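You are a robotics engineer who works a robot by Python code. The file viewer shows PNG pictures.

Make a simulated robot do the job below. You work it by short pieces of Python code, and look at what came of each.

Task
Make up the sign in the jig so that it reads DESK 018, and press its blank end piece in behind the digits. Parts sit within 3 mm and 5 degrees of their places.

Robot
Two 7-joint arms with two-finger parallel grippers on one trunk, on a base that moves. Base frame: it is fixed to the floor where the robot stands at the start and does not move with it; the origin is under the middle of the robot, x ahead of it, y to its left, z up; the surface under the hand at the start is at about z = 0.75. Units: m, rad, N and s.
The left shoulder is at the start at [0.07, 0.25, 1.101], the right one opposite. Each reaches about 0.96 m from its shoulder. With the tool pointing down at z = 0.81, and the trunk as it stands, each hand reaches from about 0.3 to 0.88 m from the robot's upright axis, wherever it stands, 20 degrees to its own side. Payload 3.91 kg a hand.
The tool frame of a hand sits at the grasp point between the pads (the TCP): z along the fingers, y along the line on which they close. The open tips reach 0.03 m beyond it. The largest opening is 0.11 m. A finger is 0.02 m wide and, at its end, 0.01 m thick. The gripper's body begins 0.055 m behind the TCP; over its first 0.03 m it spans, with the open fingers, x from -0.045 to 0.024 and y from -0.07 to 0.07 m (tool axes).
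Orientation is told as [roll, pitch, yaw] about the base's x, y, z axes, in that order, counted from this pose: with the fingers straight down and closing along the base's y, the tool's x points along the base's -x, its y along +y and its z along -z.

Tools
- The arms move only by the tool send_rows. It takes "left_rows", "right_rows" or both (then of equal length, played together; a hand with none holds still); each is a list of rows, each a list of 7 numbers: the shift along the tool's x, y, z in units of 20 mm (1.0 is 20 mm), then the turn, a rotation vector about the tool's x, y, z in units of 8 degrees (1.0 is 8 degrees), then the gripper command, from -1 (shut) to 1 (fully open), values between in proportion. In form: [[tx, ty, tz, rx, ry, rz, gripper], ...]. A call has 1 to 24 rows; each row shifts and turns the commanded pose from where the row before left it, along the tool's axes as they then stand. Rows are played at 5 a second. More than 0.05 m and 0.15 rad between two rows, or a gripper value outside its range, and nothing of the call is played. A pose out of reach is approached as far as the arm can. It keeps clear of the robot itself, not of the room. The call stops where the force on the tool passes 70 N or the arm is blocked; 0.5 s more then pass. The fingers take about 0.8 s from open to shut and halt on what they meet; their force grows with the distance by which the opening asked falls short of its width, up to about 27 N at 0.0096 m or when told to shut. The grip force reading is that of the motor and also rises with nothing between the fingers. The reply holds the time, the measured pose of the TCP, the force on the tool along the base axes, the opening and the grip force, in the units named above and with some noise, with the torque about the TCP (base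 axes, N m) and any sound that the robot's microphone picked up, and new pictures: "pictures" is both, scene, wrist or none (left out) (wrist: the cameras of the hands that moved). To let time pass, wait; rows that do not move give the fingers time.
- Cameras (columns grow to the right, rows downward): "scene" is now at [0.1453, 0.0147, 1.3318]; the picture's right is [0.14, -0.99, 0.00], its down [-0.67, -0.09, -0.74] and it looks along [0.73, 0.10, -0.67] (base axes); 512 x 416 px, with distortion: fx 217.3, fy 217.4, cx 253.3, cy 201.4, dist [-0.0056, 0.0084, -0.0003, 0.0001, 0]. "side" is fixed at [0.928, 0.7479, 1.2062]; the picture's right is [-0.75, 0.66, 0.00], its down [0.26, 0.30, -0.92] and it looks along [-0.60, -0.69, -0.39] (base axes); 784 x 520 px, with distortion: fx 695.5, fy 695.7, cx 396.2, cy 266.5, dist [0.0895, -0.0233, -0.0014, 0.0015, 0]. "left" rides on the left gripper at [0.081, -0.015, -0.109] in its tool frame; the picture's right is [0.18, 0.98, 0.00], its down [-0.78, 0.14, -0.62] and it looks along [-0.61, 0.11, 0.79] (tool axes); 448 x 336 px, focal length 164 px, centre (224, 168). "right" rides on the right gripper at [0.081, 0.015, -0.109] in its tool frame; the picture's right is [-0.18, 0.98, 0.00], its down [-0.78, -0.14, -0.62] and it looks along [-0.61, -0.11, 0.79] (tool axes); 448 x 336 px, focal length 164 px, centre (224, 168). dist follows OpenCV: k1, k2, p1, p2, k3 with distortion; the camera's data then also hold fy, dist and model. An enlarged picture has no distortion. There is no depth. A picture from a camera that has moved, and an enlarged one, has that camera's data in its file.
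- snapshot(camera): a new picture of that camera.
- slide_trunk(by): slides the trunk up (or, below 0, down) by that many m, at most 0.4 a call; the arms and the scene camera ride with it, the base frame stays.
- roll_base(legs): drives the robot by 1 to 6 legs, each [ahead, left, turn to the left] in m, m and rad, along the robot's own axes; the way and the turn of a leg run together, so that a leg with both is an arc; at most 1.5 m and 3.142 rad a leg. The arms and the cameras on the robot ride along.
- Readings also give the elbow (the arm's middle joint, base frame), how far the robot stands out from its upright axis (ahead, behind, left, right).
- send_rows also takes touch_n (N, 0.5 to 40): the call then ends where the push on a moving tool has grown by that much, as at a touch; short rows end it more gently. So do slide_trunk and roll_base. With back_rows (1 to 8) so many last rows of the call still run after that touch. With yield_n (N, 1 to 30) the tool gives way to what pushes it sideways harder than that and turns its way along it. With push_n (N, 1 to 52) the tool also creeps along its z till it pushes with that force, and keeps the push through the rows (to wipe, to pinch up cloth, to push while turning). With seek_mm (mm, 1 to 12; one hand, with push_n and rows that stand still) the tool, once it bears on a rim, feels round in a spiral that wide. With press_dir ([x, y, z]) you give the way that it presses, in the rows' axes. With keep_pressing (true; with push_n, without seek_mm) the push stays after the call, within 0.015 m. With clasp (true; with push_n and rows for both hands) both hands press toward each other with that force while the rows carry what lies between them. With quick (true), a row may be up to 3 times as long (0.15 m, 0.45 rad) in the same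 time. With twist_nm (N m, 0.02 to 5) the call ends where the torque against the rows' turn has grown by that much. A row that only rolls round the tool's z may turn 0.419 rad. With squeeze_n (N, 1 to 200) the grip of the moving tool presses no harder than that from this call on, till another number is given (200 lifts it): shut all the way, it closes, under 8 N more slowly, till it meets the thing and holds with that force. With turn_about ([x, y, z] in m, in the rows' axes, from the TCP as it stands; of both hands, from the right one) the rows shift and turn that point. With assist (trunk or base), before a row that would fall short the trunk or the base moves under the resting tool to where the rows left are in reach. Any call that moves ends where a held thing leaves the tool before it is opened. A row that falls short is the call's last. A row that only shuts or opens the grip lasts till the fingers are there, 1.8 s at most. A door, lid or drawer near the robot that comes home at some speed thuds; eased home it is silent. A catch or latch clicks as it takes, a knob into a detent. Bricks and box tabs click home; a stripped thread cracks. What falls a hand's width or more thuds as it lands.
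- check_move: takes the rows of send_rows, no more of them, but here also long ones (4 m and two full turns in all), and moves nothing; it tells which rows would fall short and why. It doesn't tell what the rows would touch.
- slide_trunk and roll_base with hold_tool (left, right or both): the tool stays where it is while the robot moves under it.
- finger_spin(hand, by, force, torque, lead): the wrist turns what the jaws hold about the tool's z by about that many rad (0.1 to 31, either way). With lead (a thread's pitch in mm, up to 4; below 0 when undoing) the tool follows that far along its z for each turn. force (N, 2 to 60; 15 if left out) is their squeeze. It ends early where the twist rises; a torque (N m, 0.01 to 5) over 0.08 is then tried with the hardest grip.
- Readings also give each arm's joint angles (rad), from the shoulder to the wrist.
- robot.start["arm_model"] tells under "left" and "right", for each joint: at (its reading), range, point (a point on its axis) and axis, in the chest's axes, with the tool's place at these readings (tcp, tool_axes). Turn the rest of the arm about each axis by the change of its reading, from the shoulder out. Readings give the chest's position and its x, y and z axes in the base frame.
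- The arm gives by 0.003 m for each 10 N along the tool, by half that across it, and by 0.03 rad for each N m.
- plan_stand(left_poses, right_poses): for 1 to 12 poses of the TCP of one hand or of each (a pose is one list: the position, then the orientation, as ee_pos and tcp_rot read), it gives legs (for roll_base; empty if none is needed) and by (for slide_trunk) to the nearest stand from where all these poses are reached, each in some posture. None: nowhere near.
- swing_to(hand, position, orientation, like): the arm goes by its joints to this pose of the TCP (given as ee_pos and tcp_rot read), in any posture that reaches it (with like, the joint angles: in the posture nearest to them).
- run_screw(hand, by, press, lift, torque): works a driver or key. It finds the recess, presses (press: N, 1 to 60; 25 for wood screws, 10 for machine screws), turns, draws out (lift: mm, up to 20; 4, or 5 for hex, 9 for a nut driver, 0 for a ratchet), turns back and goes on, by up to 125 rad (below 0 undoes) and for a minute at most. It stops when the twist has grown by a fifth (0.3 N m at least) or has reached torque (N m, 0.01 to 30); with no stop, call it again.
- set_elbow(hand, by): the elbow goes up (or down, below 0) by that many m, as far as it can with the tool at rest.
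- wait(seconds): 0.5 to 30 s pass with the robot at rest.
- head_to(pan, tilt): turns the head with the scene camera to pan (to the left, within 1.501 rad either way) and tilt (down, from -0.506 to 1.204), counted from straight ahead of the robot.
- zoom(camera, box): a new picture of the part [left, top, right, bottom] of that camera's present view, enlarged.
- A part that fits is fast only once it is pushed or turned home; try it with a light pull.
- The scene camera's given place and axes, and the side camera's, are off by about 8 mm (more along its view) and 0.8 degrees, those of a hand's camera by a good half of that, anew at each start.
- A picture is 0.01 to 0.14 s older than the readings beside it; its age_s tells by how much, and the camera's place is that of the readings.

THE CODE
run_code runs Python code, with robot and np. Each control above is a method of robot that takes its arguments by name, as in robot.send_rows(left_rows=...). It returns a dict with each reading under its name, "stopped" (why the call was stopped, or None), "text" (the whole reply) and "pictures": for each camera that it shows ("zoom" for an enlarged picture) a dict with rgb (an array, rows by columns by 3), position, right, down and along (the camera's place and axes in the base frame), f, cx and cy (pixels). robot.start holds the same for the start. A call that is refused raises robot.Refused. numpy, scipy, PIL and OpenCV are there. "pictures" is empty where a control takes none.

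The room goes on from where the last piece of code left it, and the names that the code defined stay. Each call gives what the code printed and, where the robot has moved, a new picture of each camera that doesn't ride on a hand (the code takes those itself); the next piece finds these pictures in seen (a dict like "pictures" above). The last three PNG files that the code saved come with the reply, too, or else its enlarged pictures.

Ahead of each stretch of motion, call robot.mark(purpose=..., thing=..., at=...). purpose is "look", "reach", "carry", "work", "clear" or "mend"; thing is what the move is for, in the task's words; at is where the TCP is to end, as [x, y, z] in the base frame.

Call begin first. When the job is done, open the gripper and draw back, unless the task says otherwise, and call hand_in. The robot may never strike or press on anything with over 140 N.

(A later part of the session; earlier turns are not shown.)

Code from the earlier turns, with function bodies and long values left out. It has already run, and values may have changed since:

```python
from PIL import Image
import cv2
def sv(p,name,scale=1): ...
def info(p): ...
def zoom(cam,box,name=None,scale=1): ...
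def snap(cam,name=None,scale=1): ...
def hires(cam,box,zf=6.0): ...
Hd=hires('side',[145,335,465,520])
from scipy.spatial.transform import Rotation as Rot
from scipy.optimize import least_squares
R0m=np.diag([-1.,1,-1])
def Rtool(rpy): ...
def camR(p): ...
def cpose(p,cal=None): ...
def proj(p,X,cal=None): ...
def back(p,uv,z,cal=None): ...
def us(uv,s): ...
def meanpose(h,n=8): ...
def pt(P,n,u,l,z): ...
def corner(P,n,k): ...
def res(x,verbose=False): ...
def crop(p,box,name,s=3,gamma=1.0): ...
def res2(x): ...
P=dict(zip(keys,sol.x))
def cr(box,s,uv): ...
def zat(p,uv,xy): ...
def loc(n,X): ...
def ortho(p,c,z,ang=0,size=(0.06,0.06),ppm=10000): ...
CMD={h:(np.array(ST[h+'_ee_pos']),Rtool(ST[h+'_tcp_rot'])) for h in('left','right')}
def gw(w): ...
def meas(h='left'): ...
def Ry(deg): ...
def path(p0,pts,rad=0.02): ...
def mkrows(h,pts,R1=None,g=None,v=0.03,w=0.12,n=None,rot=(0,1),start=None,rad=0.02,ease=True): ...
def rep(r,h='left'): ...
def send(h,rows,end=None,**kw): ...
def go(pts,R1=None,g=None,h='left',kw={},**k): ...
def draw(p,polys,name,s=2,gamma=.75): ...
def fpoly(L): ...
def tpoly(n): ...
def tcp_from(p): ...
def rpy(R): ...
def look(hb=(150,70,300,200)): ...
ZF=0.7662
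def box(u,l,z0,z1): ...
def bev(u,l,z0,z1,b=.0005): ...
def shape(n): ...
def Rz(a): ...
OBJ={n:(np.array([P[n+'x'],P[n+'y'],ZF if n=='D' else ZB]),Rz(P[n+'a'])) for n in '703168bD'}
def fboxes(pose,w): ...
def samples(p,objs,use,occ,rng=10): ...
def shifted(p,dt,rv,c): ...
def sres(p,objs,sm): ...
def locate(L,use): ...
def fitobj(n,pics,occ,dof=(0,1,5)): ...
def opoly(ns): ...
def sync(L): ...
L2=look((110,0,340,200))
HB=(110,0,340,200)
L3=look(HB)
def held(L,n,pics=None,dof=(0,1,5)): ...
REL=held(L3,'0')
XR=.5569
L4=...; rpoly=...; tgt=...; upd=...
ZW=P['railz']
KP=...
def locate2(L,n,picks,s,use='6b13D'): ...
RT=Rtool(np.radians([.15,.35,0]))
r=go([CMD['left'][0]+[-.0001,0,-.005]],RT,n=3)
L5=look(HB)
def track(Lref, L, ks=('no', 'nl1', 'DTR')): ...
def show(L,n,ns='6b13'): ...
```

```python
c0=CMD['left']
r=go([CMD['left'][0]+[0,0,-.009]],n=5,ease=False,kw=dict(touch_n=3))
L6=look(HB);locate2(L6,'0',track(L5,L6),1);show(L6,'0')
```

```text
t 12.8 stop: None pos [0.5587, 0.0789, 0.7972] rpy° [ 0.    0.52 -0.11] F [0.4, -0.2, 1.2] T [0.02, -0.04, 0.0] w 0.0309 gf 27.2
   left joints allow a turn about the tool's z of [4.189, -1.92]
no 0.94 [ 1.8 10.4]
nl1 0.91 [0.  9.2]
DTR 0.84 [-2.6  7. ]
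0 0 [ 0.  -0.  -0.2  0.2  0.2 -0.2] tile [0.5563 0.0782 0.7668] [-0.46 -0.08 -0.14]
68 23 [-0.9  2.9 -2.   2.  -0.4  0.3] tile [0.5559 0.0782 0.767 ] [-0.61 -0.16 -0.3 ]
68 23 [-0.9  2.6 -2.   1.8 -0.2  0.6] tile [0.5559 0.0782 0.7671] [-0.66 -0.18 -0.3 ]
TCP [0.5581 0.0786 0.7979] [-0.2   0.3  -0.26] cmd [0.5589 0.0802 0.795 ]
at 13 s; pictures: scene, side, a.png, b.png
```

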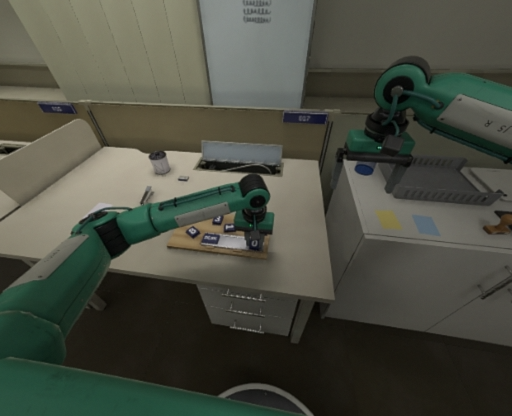

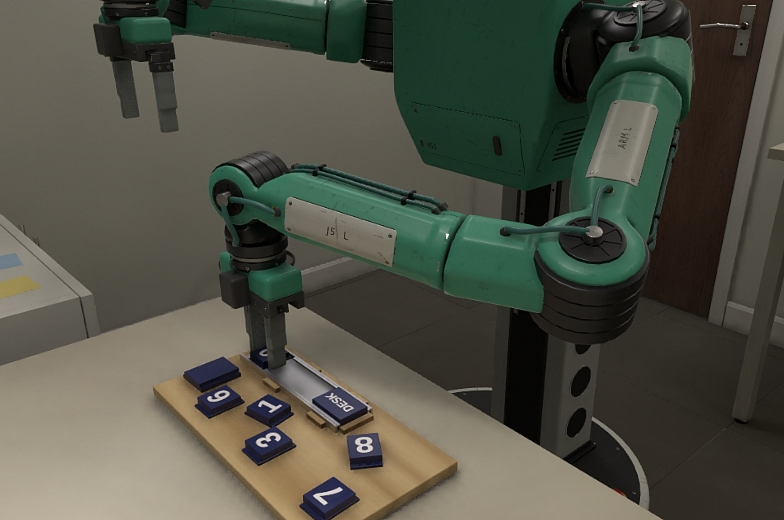

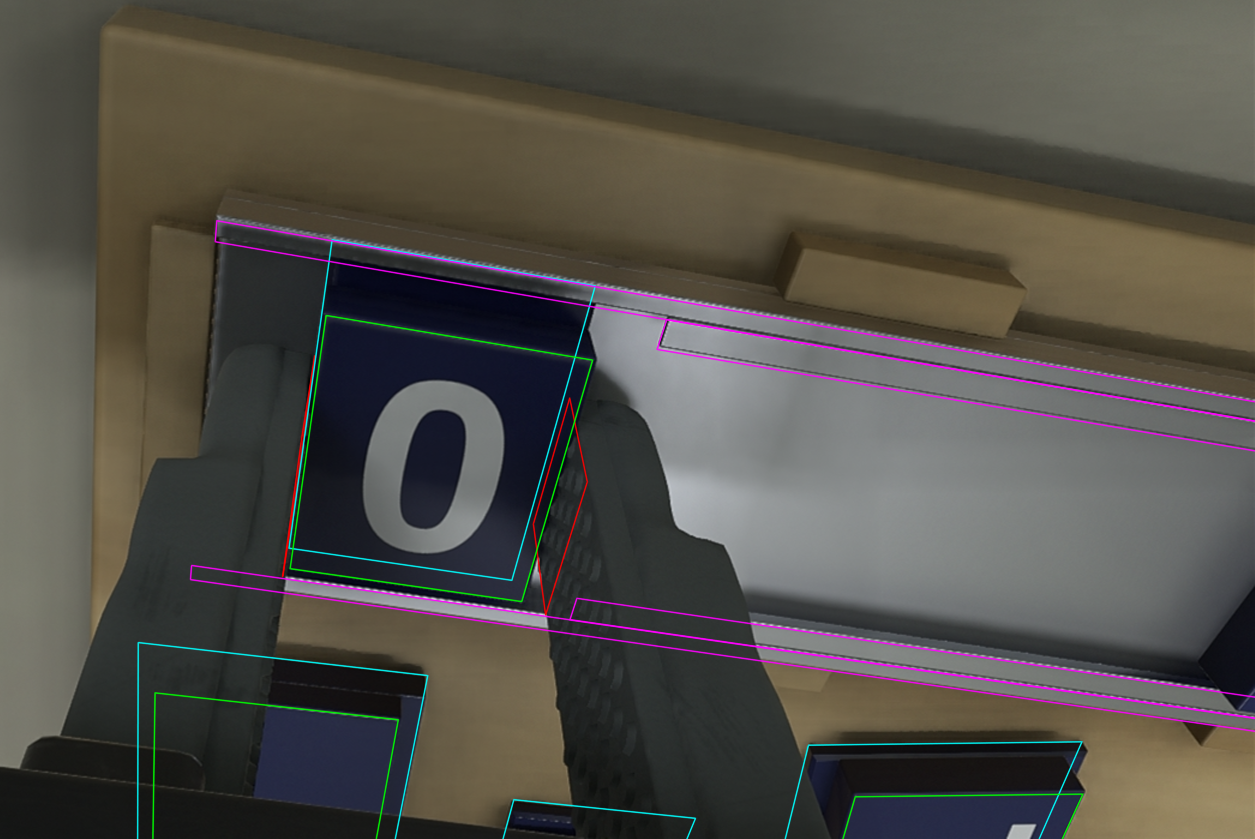

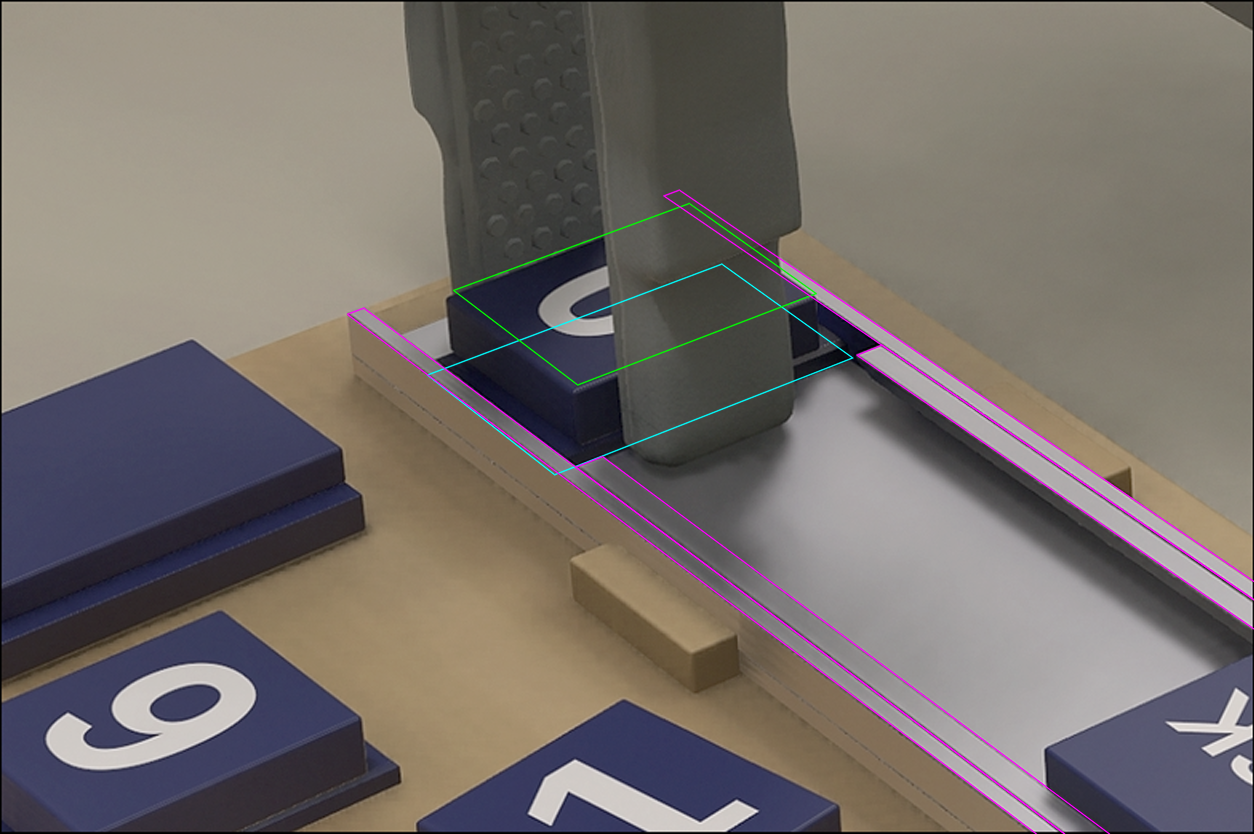

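```python
robot.mark(purpose='work',thing='digit 0',at=[.559,.166,.797])
r=go([CMD['left'][0]+[0.0003,.087,.0005]],n=18,ease=False,kw=dict(touch_n=8))
L7=look(HB)
def plain(L):
    sv(L['h'],'a.png');Image.open('a.png').crop((0,450,1379,1199)).save('a.png');sv(L['d'],'b.png',1.6)
plain(L7)
```

```text
t 16.9 stop: None pos [0.5592, 0.164, 0.7979] rpy° [ 0.    0.4  -0.11] F [-0.1, -0.8, 2.1] T [0.0, -0.01, -0.02] w 0.0309 gf 26.8
   left joints allow a turn about the tool's z of [4.014, -2.094]
at 17 s; pictures: scene, side, a.png, b.png
```

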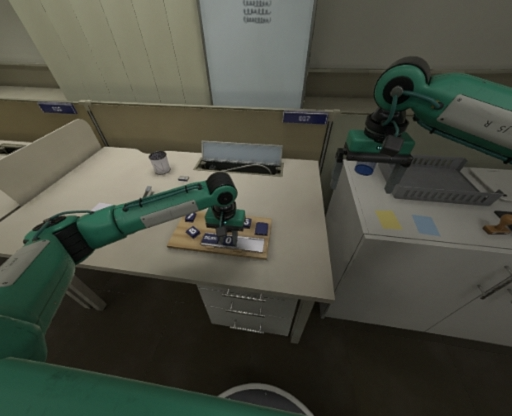

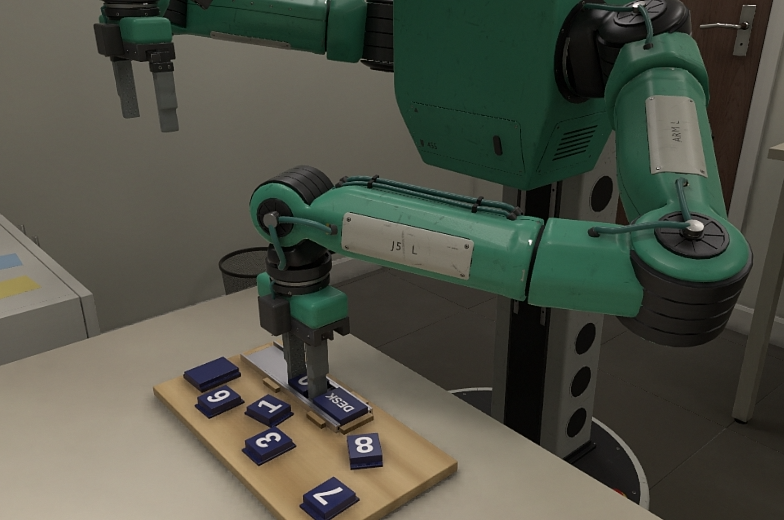

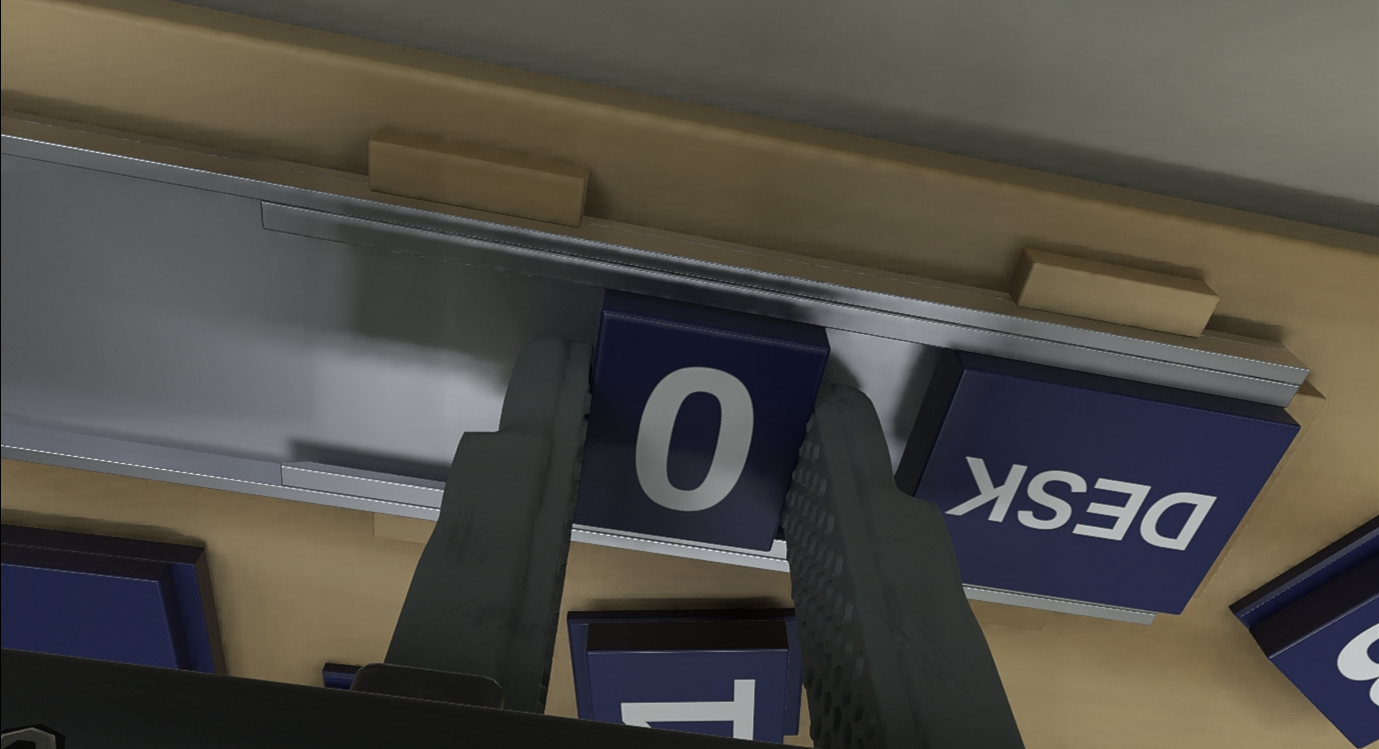

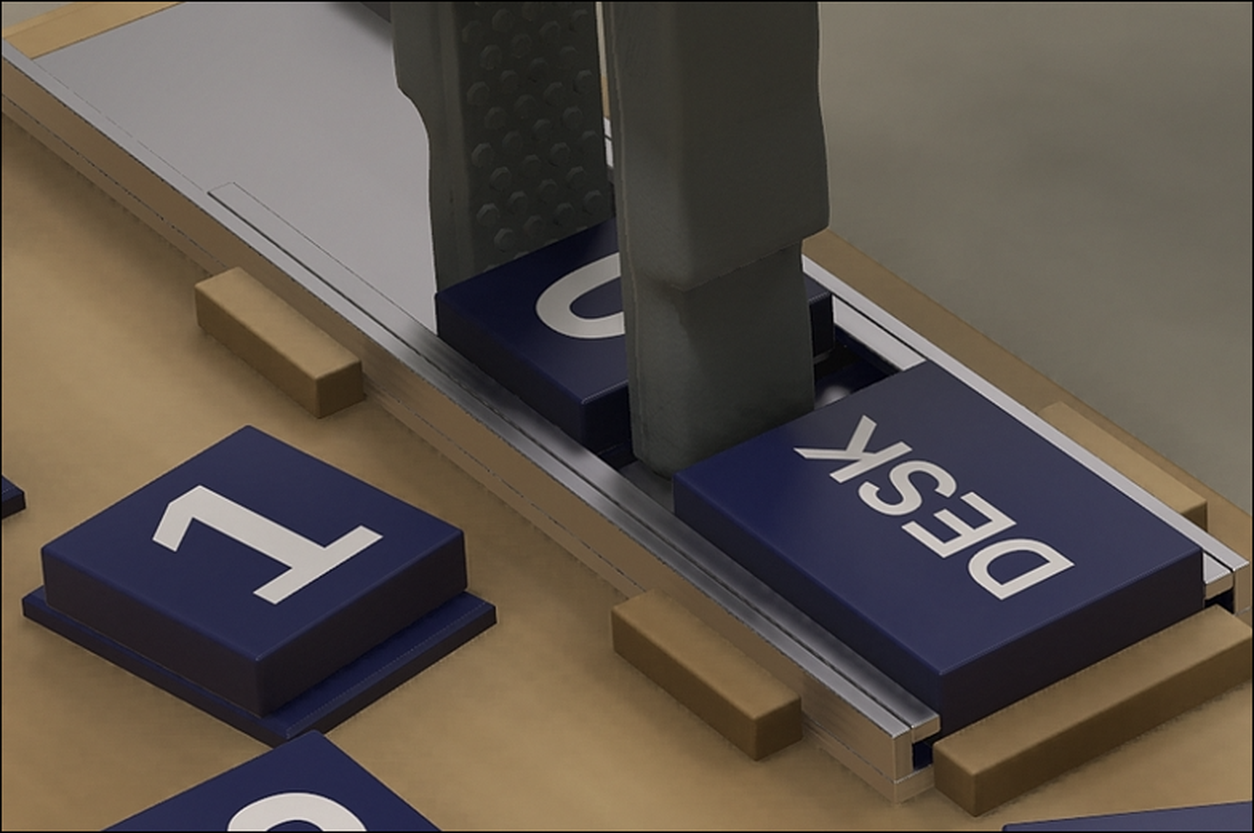

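```python
OBJ['0']=(np.array([XR,.164,ZF]),Rz(0))
p=CMD['left'][0]
robot.mark(purpose='clear',thing='digit 0',at=(p+[0,0,.02]).tolist())
r=send('left',[[0,0,0,0,0,0,gw(.038)]],CMD['left'])
t1=np.array([.6156,.174,.7955])
robot.mark(purpose='reach',thing='digit 1',at=t1.tolist())
r=go([p+[0,0,.036],t1+[0,0,.036],t1+[0,0,.016]],Ry(-78.8),w=.145,rot=(.17,.95),rad=.016)
L8=look(HB);locate(L8,'3681b')
draw(L8['hv'],fpoly(L8)+opoly('361b0D')+rpoly(),'a.png',1);draw(L8['d'],fpoly(L8)+opoly('1'),'b.png',1.5);print(CMD['left'][0])
```

```text
t 18.0 stop: None pos [0.5591, 0.1656, 0.7968] rpy° [ 0.    0.52 -0.11] F [-0.1, 1.4, 2.7] T [0.05, 0.0, -0.02] w 0.0379 gf 0.1
   left_mean force [0.25, 0.24, 1.19]
   right_mean force [-0.04, -0.06, -0.15]
   left joints allow a turn about the tool's z of [4.014, -2.094]
t 21.9 stop: None pos [0.6159, 0.1719, 0.8119] rpy° [ -0.17   0.4  -78.72] F [-0.1, 0.6, 0.4] T [-0.02, 0.01, -0.01] w 0.0379 gf 0.2
   left joints allow a turn about the tool's z of [2.618, -3.491]
n 361 mad 0.48 shift mm [-0.46  0.41  1.08] deg [-0.05  0.65 -0.11] TCP [0.6155 0.172  0.8118] [ -0.85   0.37 -78.87]
[0.6156 0.174  0.8115]
at 22 s; pictures: scene, side, a.png, b.png
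```

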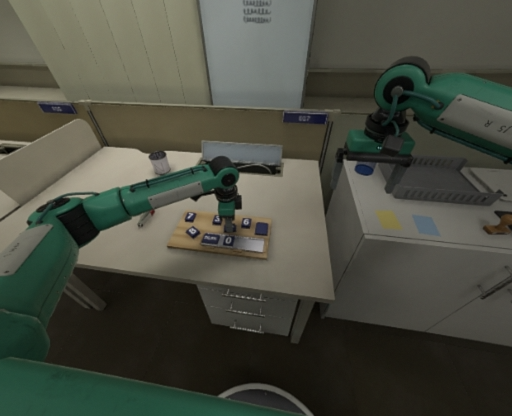

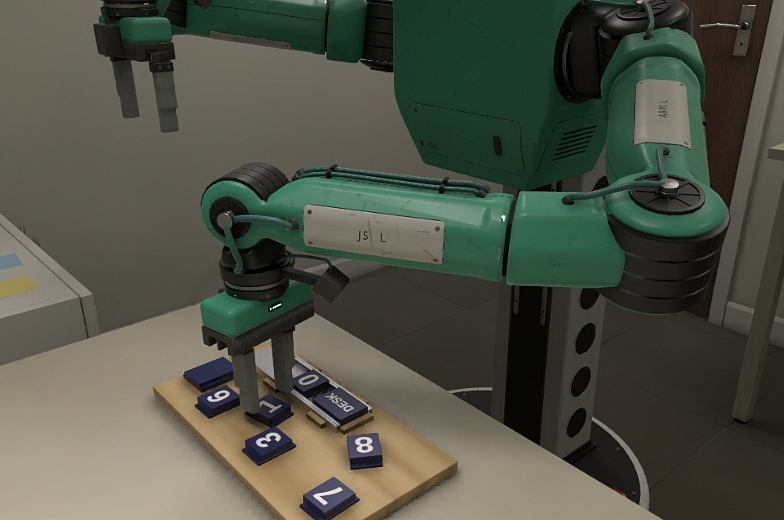

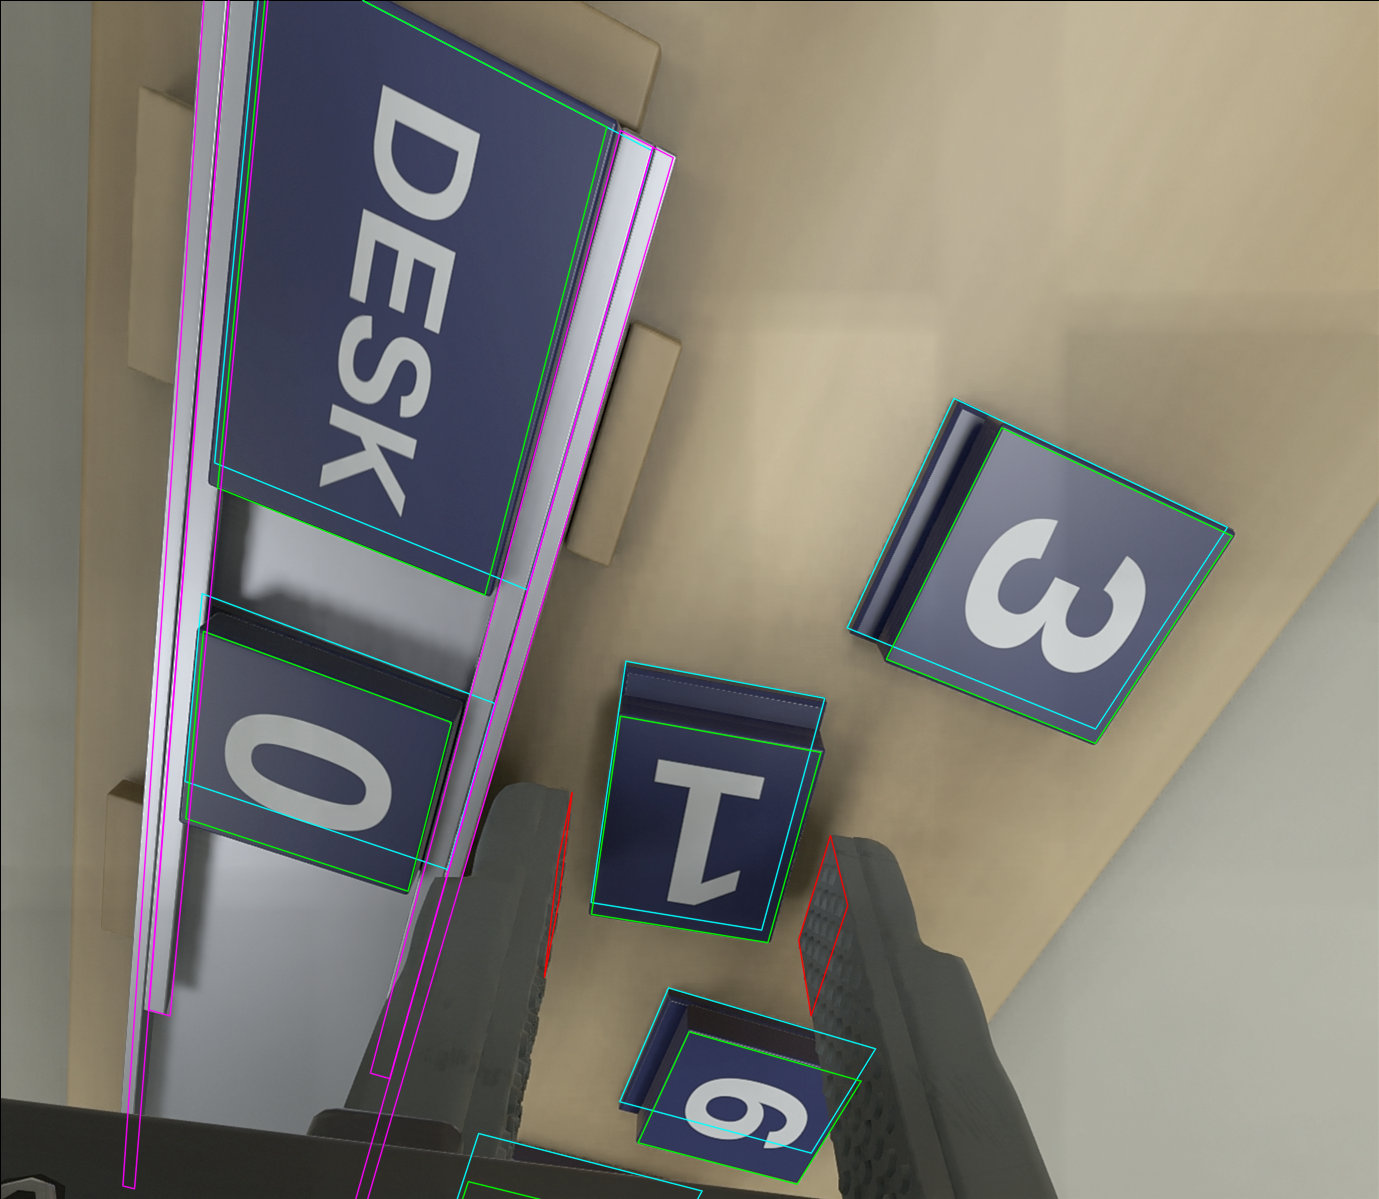

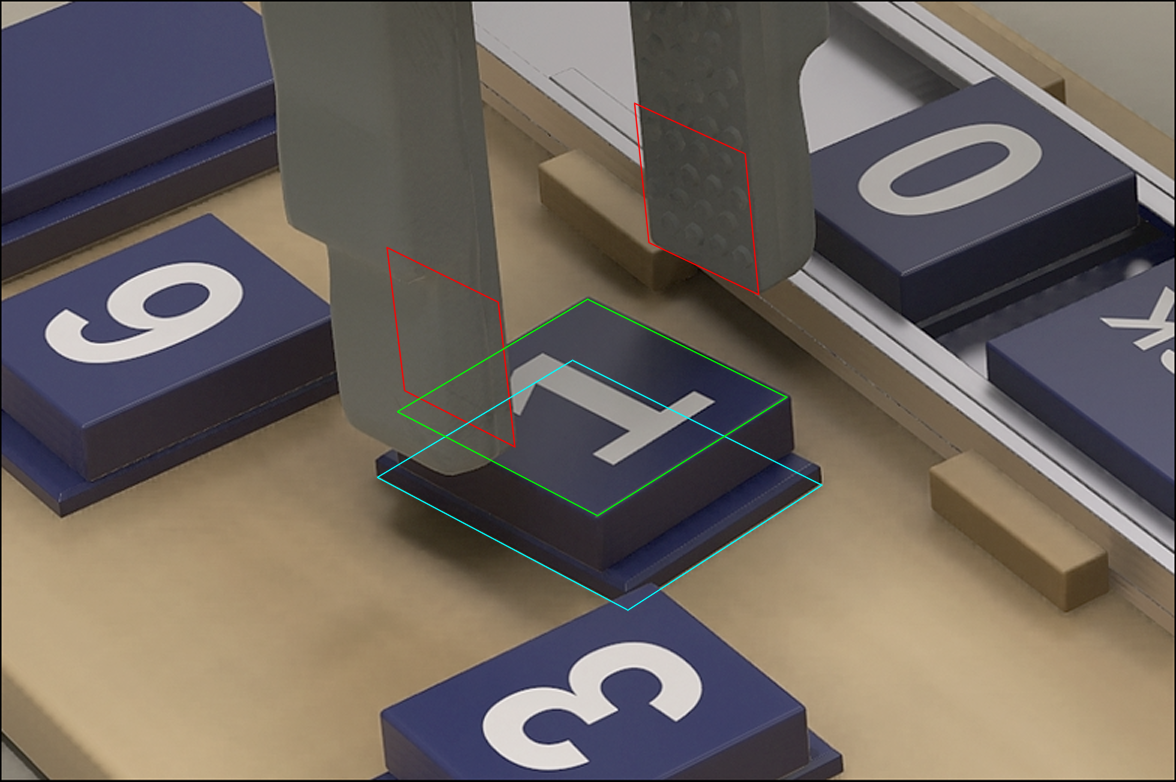

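```python
r=go([t1+[0,.001,0]],n=4,kw=dict(touch_n=5))
assert not r['stopped']
r=send('left',[[0,0,0,0,0,0,-1]],CMD['left'])
L9=look(HB);locate(L9,'361');REL=held(L9,'1');print(CMD['left'][0])
assert r['left_grasp_force']>10 and .027<r['left_grip_width']<.034
def carry(n,thing,rot=(.12,.85)):
    global tgt
    e=Rot.from_matrix(R0m@REL[1]).as_euler('xyz'); RT=Rtool([-e[0]*.7,-e[1]*.7,-e[2]*.7+.001])
    tgt=np.array([XR,.081,ZF])-RT@REL[0]
    robot.mark(purpose='carry',thing=thing,at=tgt.tolist())
    p=CMD['left'][0]
    r=go([p+[0,0,.038],tgt+[0,0,.035],tgt+[0,0,.0095]],RT,v=.025,w=.145,rot=rot,rad=.016)
    L=look(HB);upd(L,n);locate2(L,n,track(L5,L,('no','nl1')),1,use='6b3');show(L,n,'6b3');return L
L10=carry('1','digit 1')
```

```text
t 23.2 stop: None pos [0.6145, 0.1729, 0.7955] rpy° [ -0.17   0.4  -78.72] F [0.7, -0.6, 0.7] T [-0.02, -0.03, 0.01] w 0.0379 gf 0.0
   left joints allow a turn about the tool's z of [2.618, -3.665]
t 23.7 stop: None pos [0.6148, 0.1728, 0.7954] rpy° [ -0.17   0.4  -78.72] F [0.3, 0.5, 0.4] T [0.0, -0.01, -0.01] w 0.0311 gf 26.8
   left_mean force [0.32, 0.12, -0.15]
   right_mean force [-0.03, -0.01, 0.21]
   left joints allow a turn about the tool's z of [2.618, -3.665]
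n 273 mad 0.82 shift mm [0.98 0.55 0.81] deg [-0.03  0.74  0.  ] TCP [0.6162 0.1735 0.7957] [ -1.     0.4  -78.76]
1 [67, 33] mad 0.49 [0.6155 0.174  0.7632] [  0.     0.   -78.43]
in tool [4.400e-01 1.000e-02 3.255e+01] [ 0.99 -0.4   0.32]
[0.6156 0.175  0.7955]
t 28.0 stop: None pos [0.556, 0.0801, 0.8082] rpy° [-0.57  0.46 -0.29] F [-0.6, -0.2, -0.5] T [-0.01, 0.0, -0.01] w 0.0311 gf 27.1
   left joints allow a turn about the tool's z of [4.189, -1.92]
no 0.86 [-0.6  6.2]
nl1 0.96 [-4.8  5.8]
0 0 [-0.2  0.4  0.3 -0.4] tile [0.556  0.0783 0.7754] [ 0.39 -0.07  0.02]
23 31 [-2.1  4.1 -3.3  2.6] tile [0.5553 0.0786 0.7759] [ 0.34 -0.08  0.02]
23 32 [-1.7  4.6 -2.9  3.1] tile [0.5552 0.0785 0.7758] [ 0.32 -0.08  0.02]
TCP [0.5558 0.0789 0.8084] [-0.68  0.32 -0.3 ] cmd [0.5575 0.0814 0.8082]
at 28 s; pictures: scene, side, a.png, b.png
```

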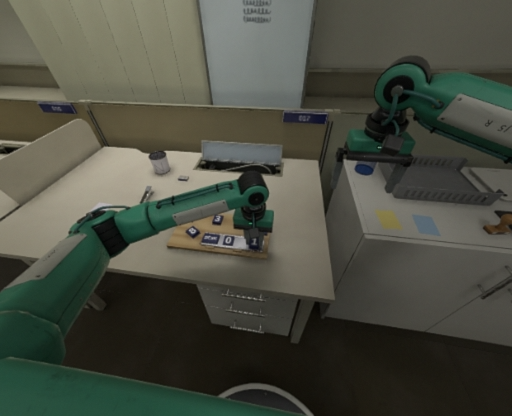

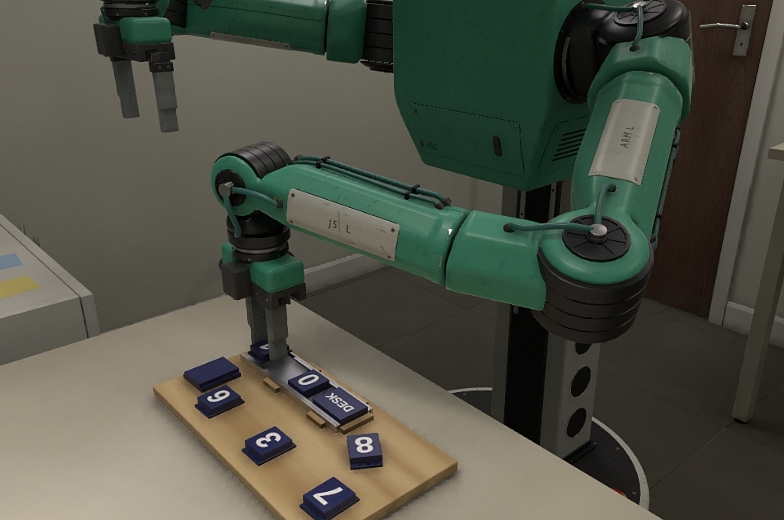

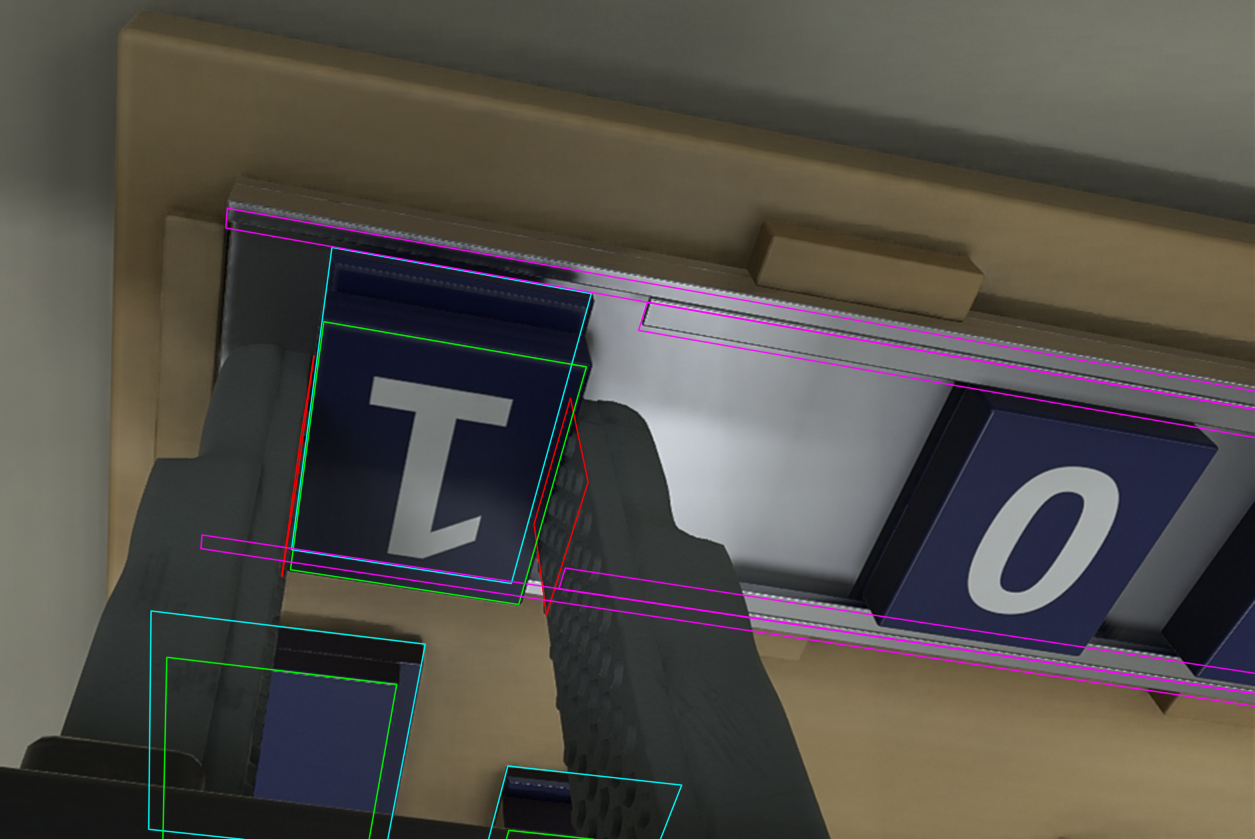

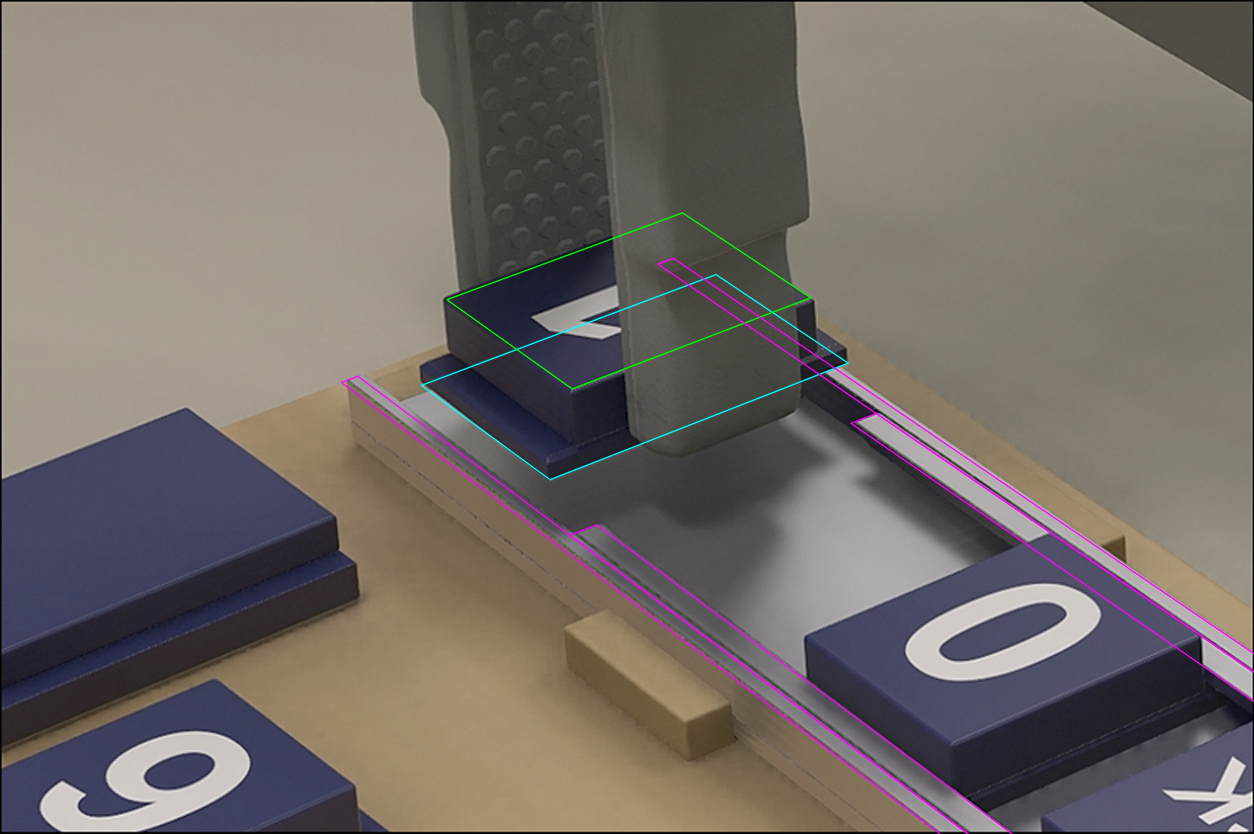

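```python
KP0={k:np.array(v) for k,v in KP.items()}; rp0=rpoly(); RO=np.zeros(3)
def rpoly(): return [(np.array(X)+RO,c) for X,c in rp0]
def railoff(L,ks=('fo','nl1')):
    global RO
    o=track(dict(hv=Hd,h=Hd),dict(h=L['d']),ks) if KP.update(KP0) is None else None
    ds=[back(L['d'],v,ZW)-KP0[k] for k,v in o.items()];print('rail off',(np.array(ds)*1e3).round(2))
    if ds: RO=np.mean(ds,0)
    for k in KP0: KP[k]=KP0[k]+RO
def relook(n,Lref,use='6b3'):
    L=look(HB);railoff(L);upd(L,n);locate2(L,n,track(Lref,L,('no','nl1')),1,use=use);show(L,n,use);print('dx mm',round((OBJ[n][0][0]-XR-RO[0])*1e3,2));return L
pk=track(L5,L10,('no','nl1'));railoff(L10);locate2(L10,'1',pk,1,use='6b3');dx=XR+RO[0]-OBJ['1'][0][0];print(dx)
r=go([CMD['left'][0]+[float(np.clip(dx,.0005,.0011)),0.001,-.002]],n=2)
L11=relook('1',L10)
```

```text
no 0.86 [-0.6  6.2]
nl1 0.96 [-4.8  5.8]
fo 0.94 [ 2.8 -0.6]
nl1 0.96 [ 2.4 -0.4]
rail off [[-0.56  0.16  0.  ]
 [-0.46  0.19  0.  ]]
0 0 [-0.2  0.4  0.3 -0.4] tile [0.5555 0.0785 0.7754] [ 0.39 -0.07  0.02]
23 31 [-0.5  1.6 -1.1  0.4] tile [0.5552 0.0786 0.7758] [ 0.33 -0.09  0.01]
23 32 [-0.4  1.5 -1.   0.3] tile [0.5552 0.0786 0.7758] [ 0.34 -0.09  0.01]
TCP [0.5558 0.0789 0.8084] [-0.66  0.31 -0.31] cmd [0.5575 0.0814 0.8082]
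0.0012020991242031043
t 28.7 stop: None pos [0.5568, 0.0807, 0.8083] rpy° [-0.57  0.46 -0.29] F [-0.8, -0.1, -0.9] T [0.01, 0.02, -0.01] w 0.0311 gf 26.7
   left joints allow a turn about the tool's z of [4.189, -1.92]
fo 0.94 [ 2.6 -0.6]
nl1 0.96 [2.4 0. ]
rail off [[-0.53  0.14  0.  ]
 [-0.37  0.33  0.  ]]
no 0.93 [1.6 4.8]
nl1 0.94 [-1.8  3.6]
0 0 [-0.1 -0.   0.1  0. ] tile [0.5568 0.0807 0.7751] [ 0.38  0.02 -0.01]
22 30 [-0.3  0.6 -0.7  0.5] tile [0.5566 0.0807 0.7754] [ 0.33 -0.   -0.  ]
22 31 [-0.3  0.6 -0.7  0.5] tile [0.5566 0.0808 0.7753] [ 0.32 -0.01 -0.  ]
TCP [0.5573 0.0811 0.8079] [-0.68  0.39 -0.33] cmd [0.5586 0.0824 0.8062]
dx mm 0.14
at 29 s; pictures: scene, side, a.png, b.png
```

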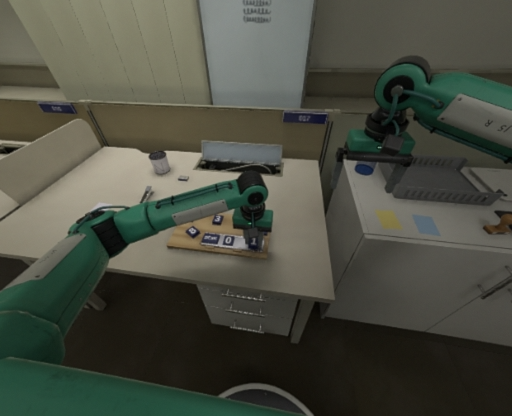

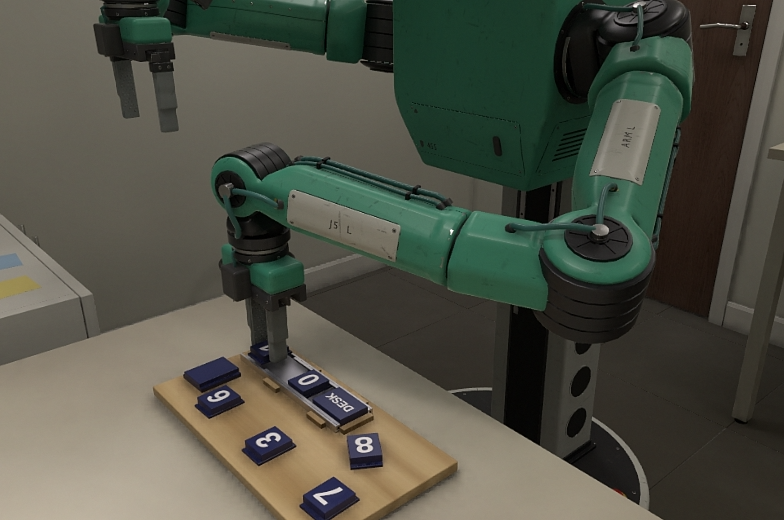

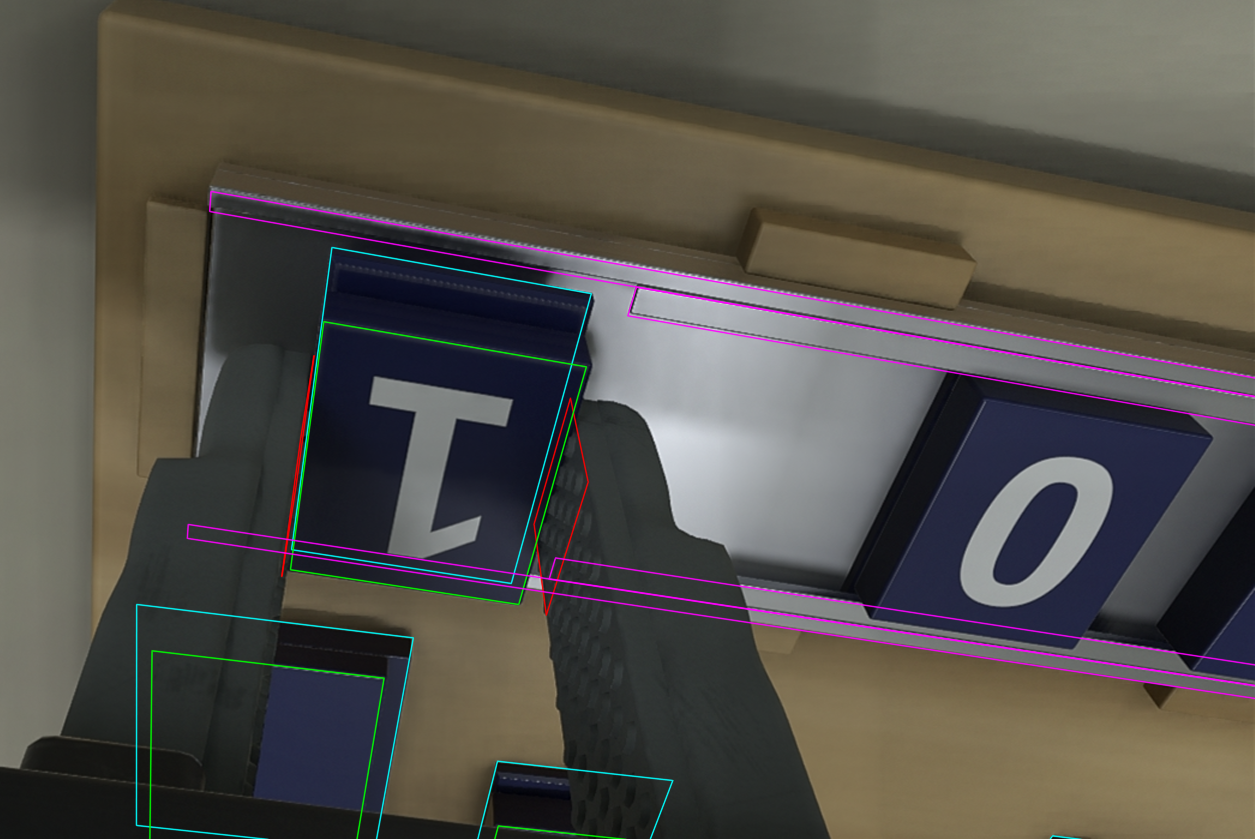

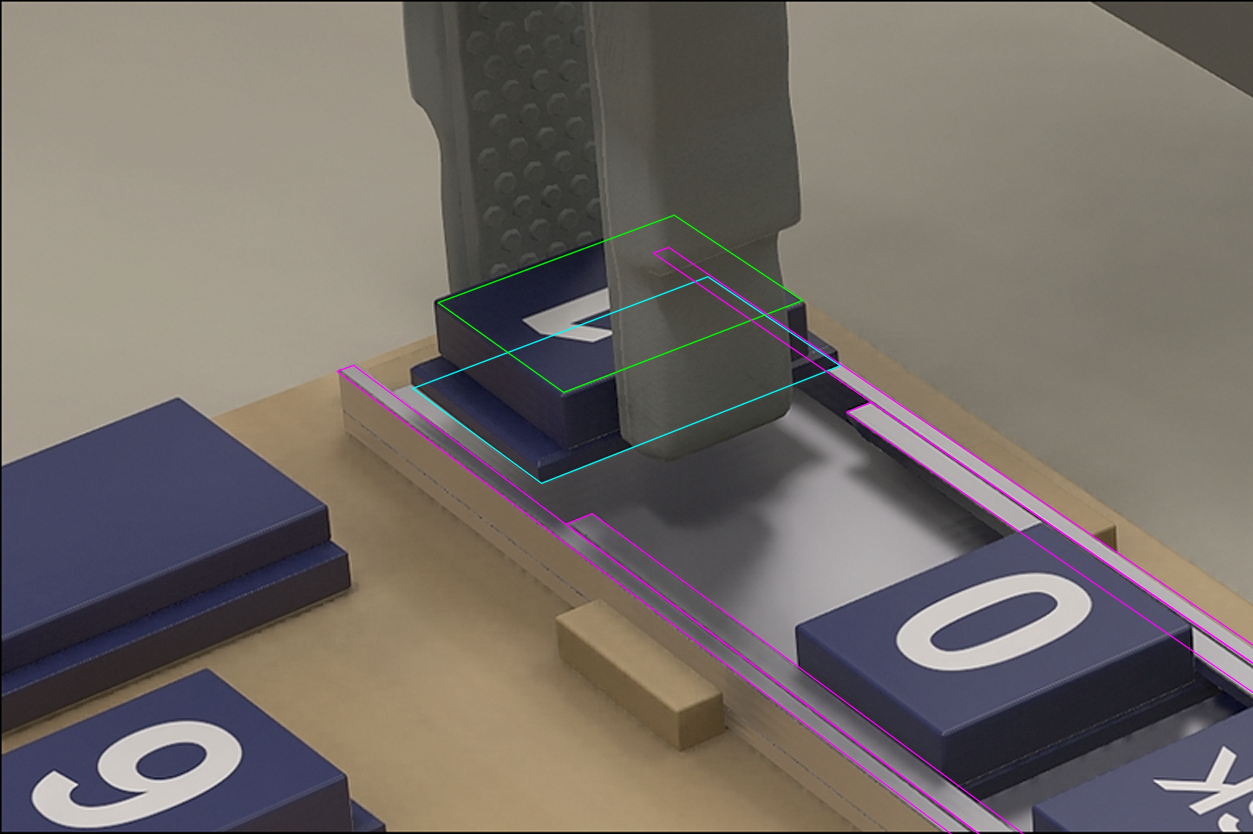

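```python
r=go([CMD['left'][0]+[-.0001,0,-.0092]],n=5,ease=False,kw=dict(touch_n=3))
L12=relook('1',L5)
if OBJ['1'][0][2]<ZF+.0011 and not r['stopped']:
    robot.mark(purpose='work',thing='digit 1',at=[.557,.134,.799])
    r=go([CMD['left'][0]+[0.0002,.054,.0004]],n=11,ease=False,kw=dict(touch_n=8))
    L13=look(HB);plain(L13)
```

```text
t 29.9 stop: stopped in row 3 (left hand): the force on the tool changed by as much as was asked; the commanded pose now lies on the row's line, as far along as the tool got pos [0.5583, 0.0807, 0.8051] rpy° [-0.57  0.46 -0.29] F [0.5, -1.1, 0.1] T [-0.02, 0.01, -0.02] w 0.0311 gf 27.3
   left joints allow a turn about the tool's z of [4.189, -1.92]
   stopped in row 3 (left hand) the force on the tool changed by as much as was asked; the commanded pose now lies on the row's line, as far along as the tool got
fo 0.93 [-0.4  0.8]
nl1 0.94 [-0.4  0.6]
rail off [[0.23 0.24 0.  ]
 [0.19 0.15 0.  ]]
no 0.88 [10.6  3.6]
nl1 0.95 [7.6 3.4]
0 0 [-0.2  0.2  0.1 -0.3] tile [0.5572 0.0808 0.7723] [ 0.33 -0.08 -0.05]
21 29 [-1.1  0.4 -1.   0.3] tile [0.5571 0.0809 0.7723] [ 0.26 -0.12 -0.01]
21 32 [-1.   0.4 -0.9  0.2] tile [0.5571 0.0809 0.7723] [ 0.27 -0.12 -0.01]
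TCP [0.5577 0.0813 0.8049] [-0.72  0.28 -0.33] cmd [0.5583 0.0807 0.8051]
dx mm -0.01
at 30 s; pictures: scene, side, a.png, b.png
```

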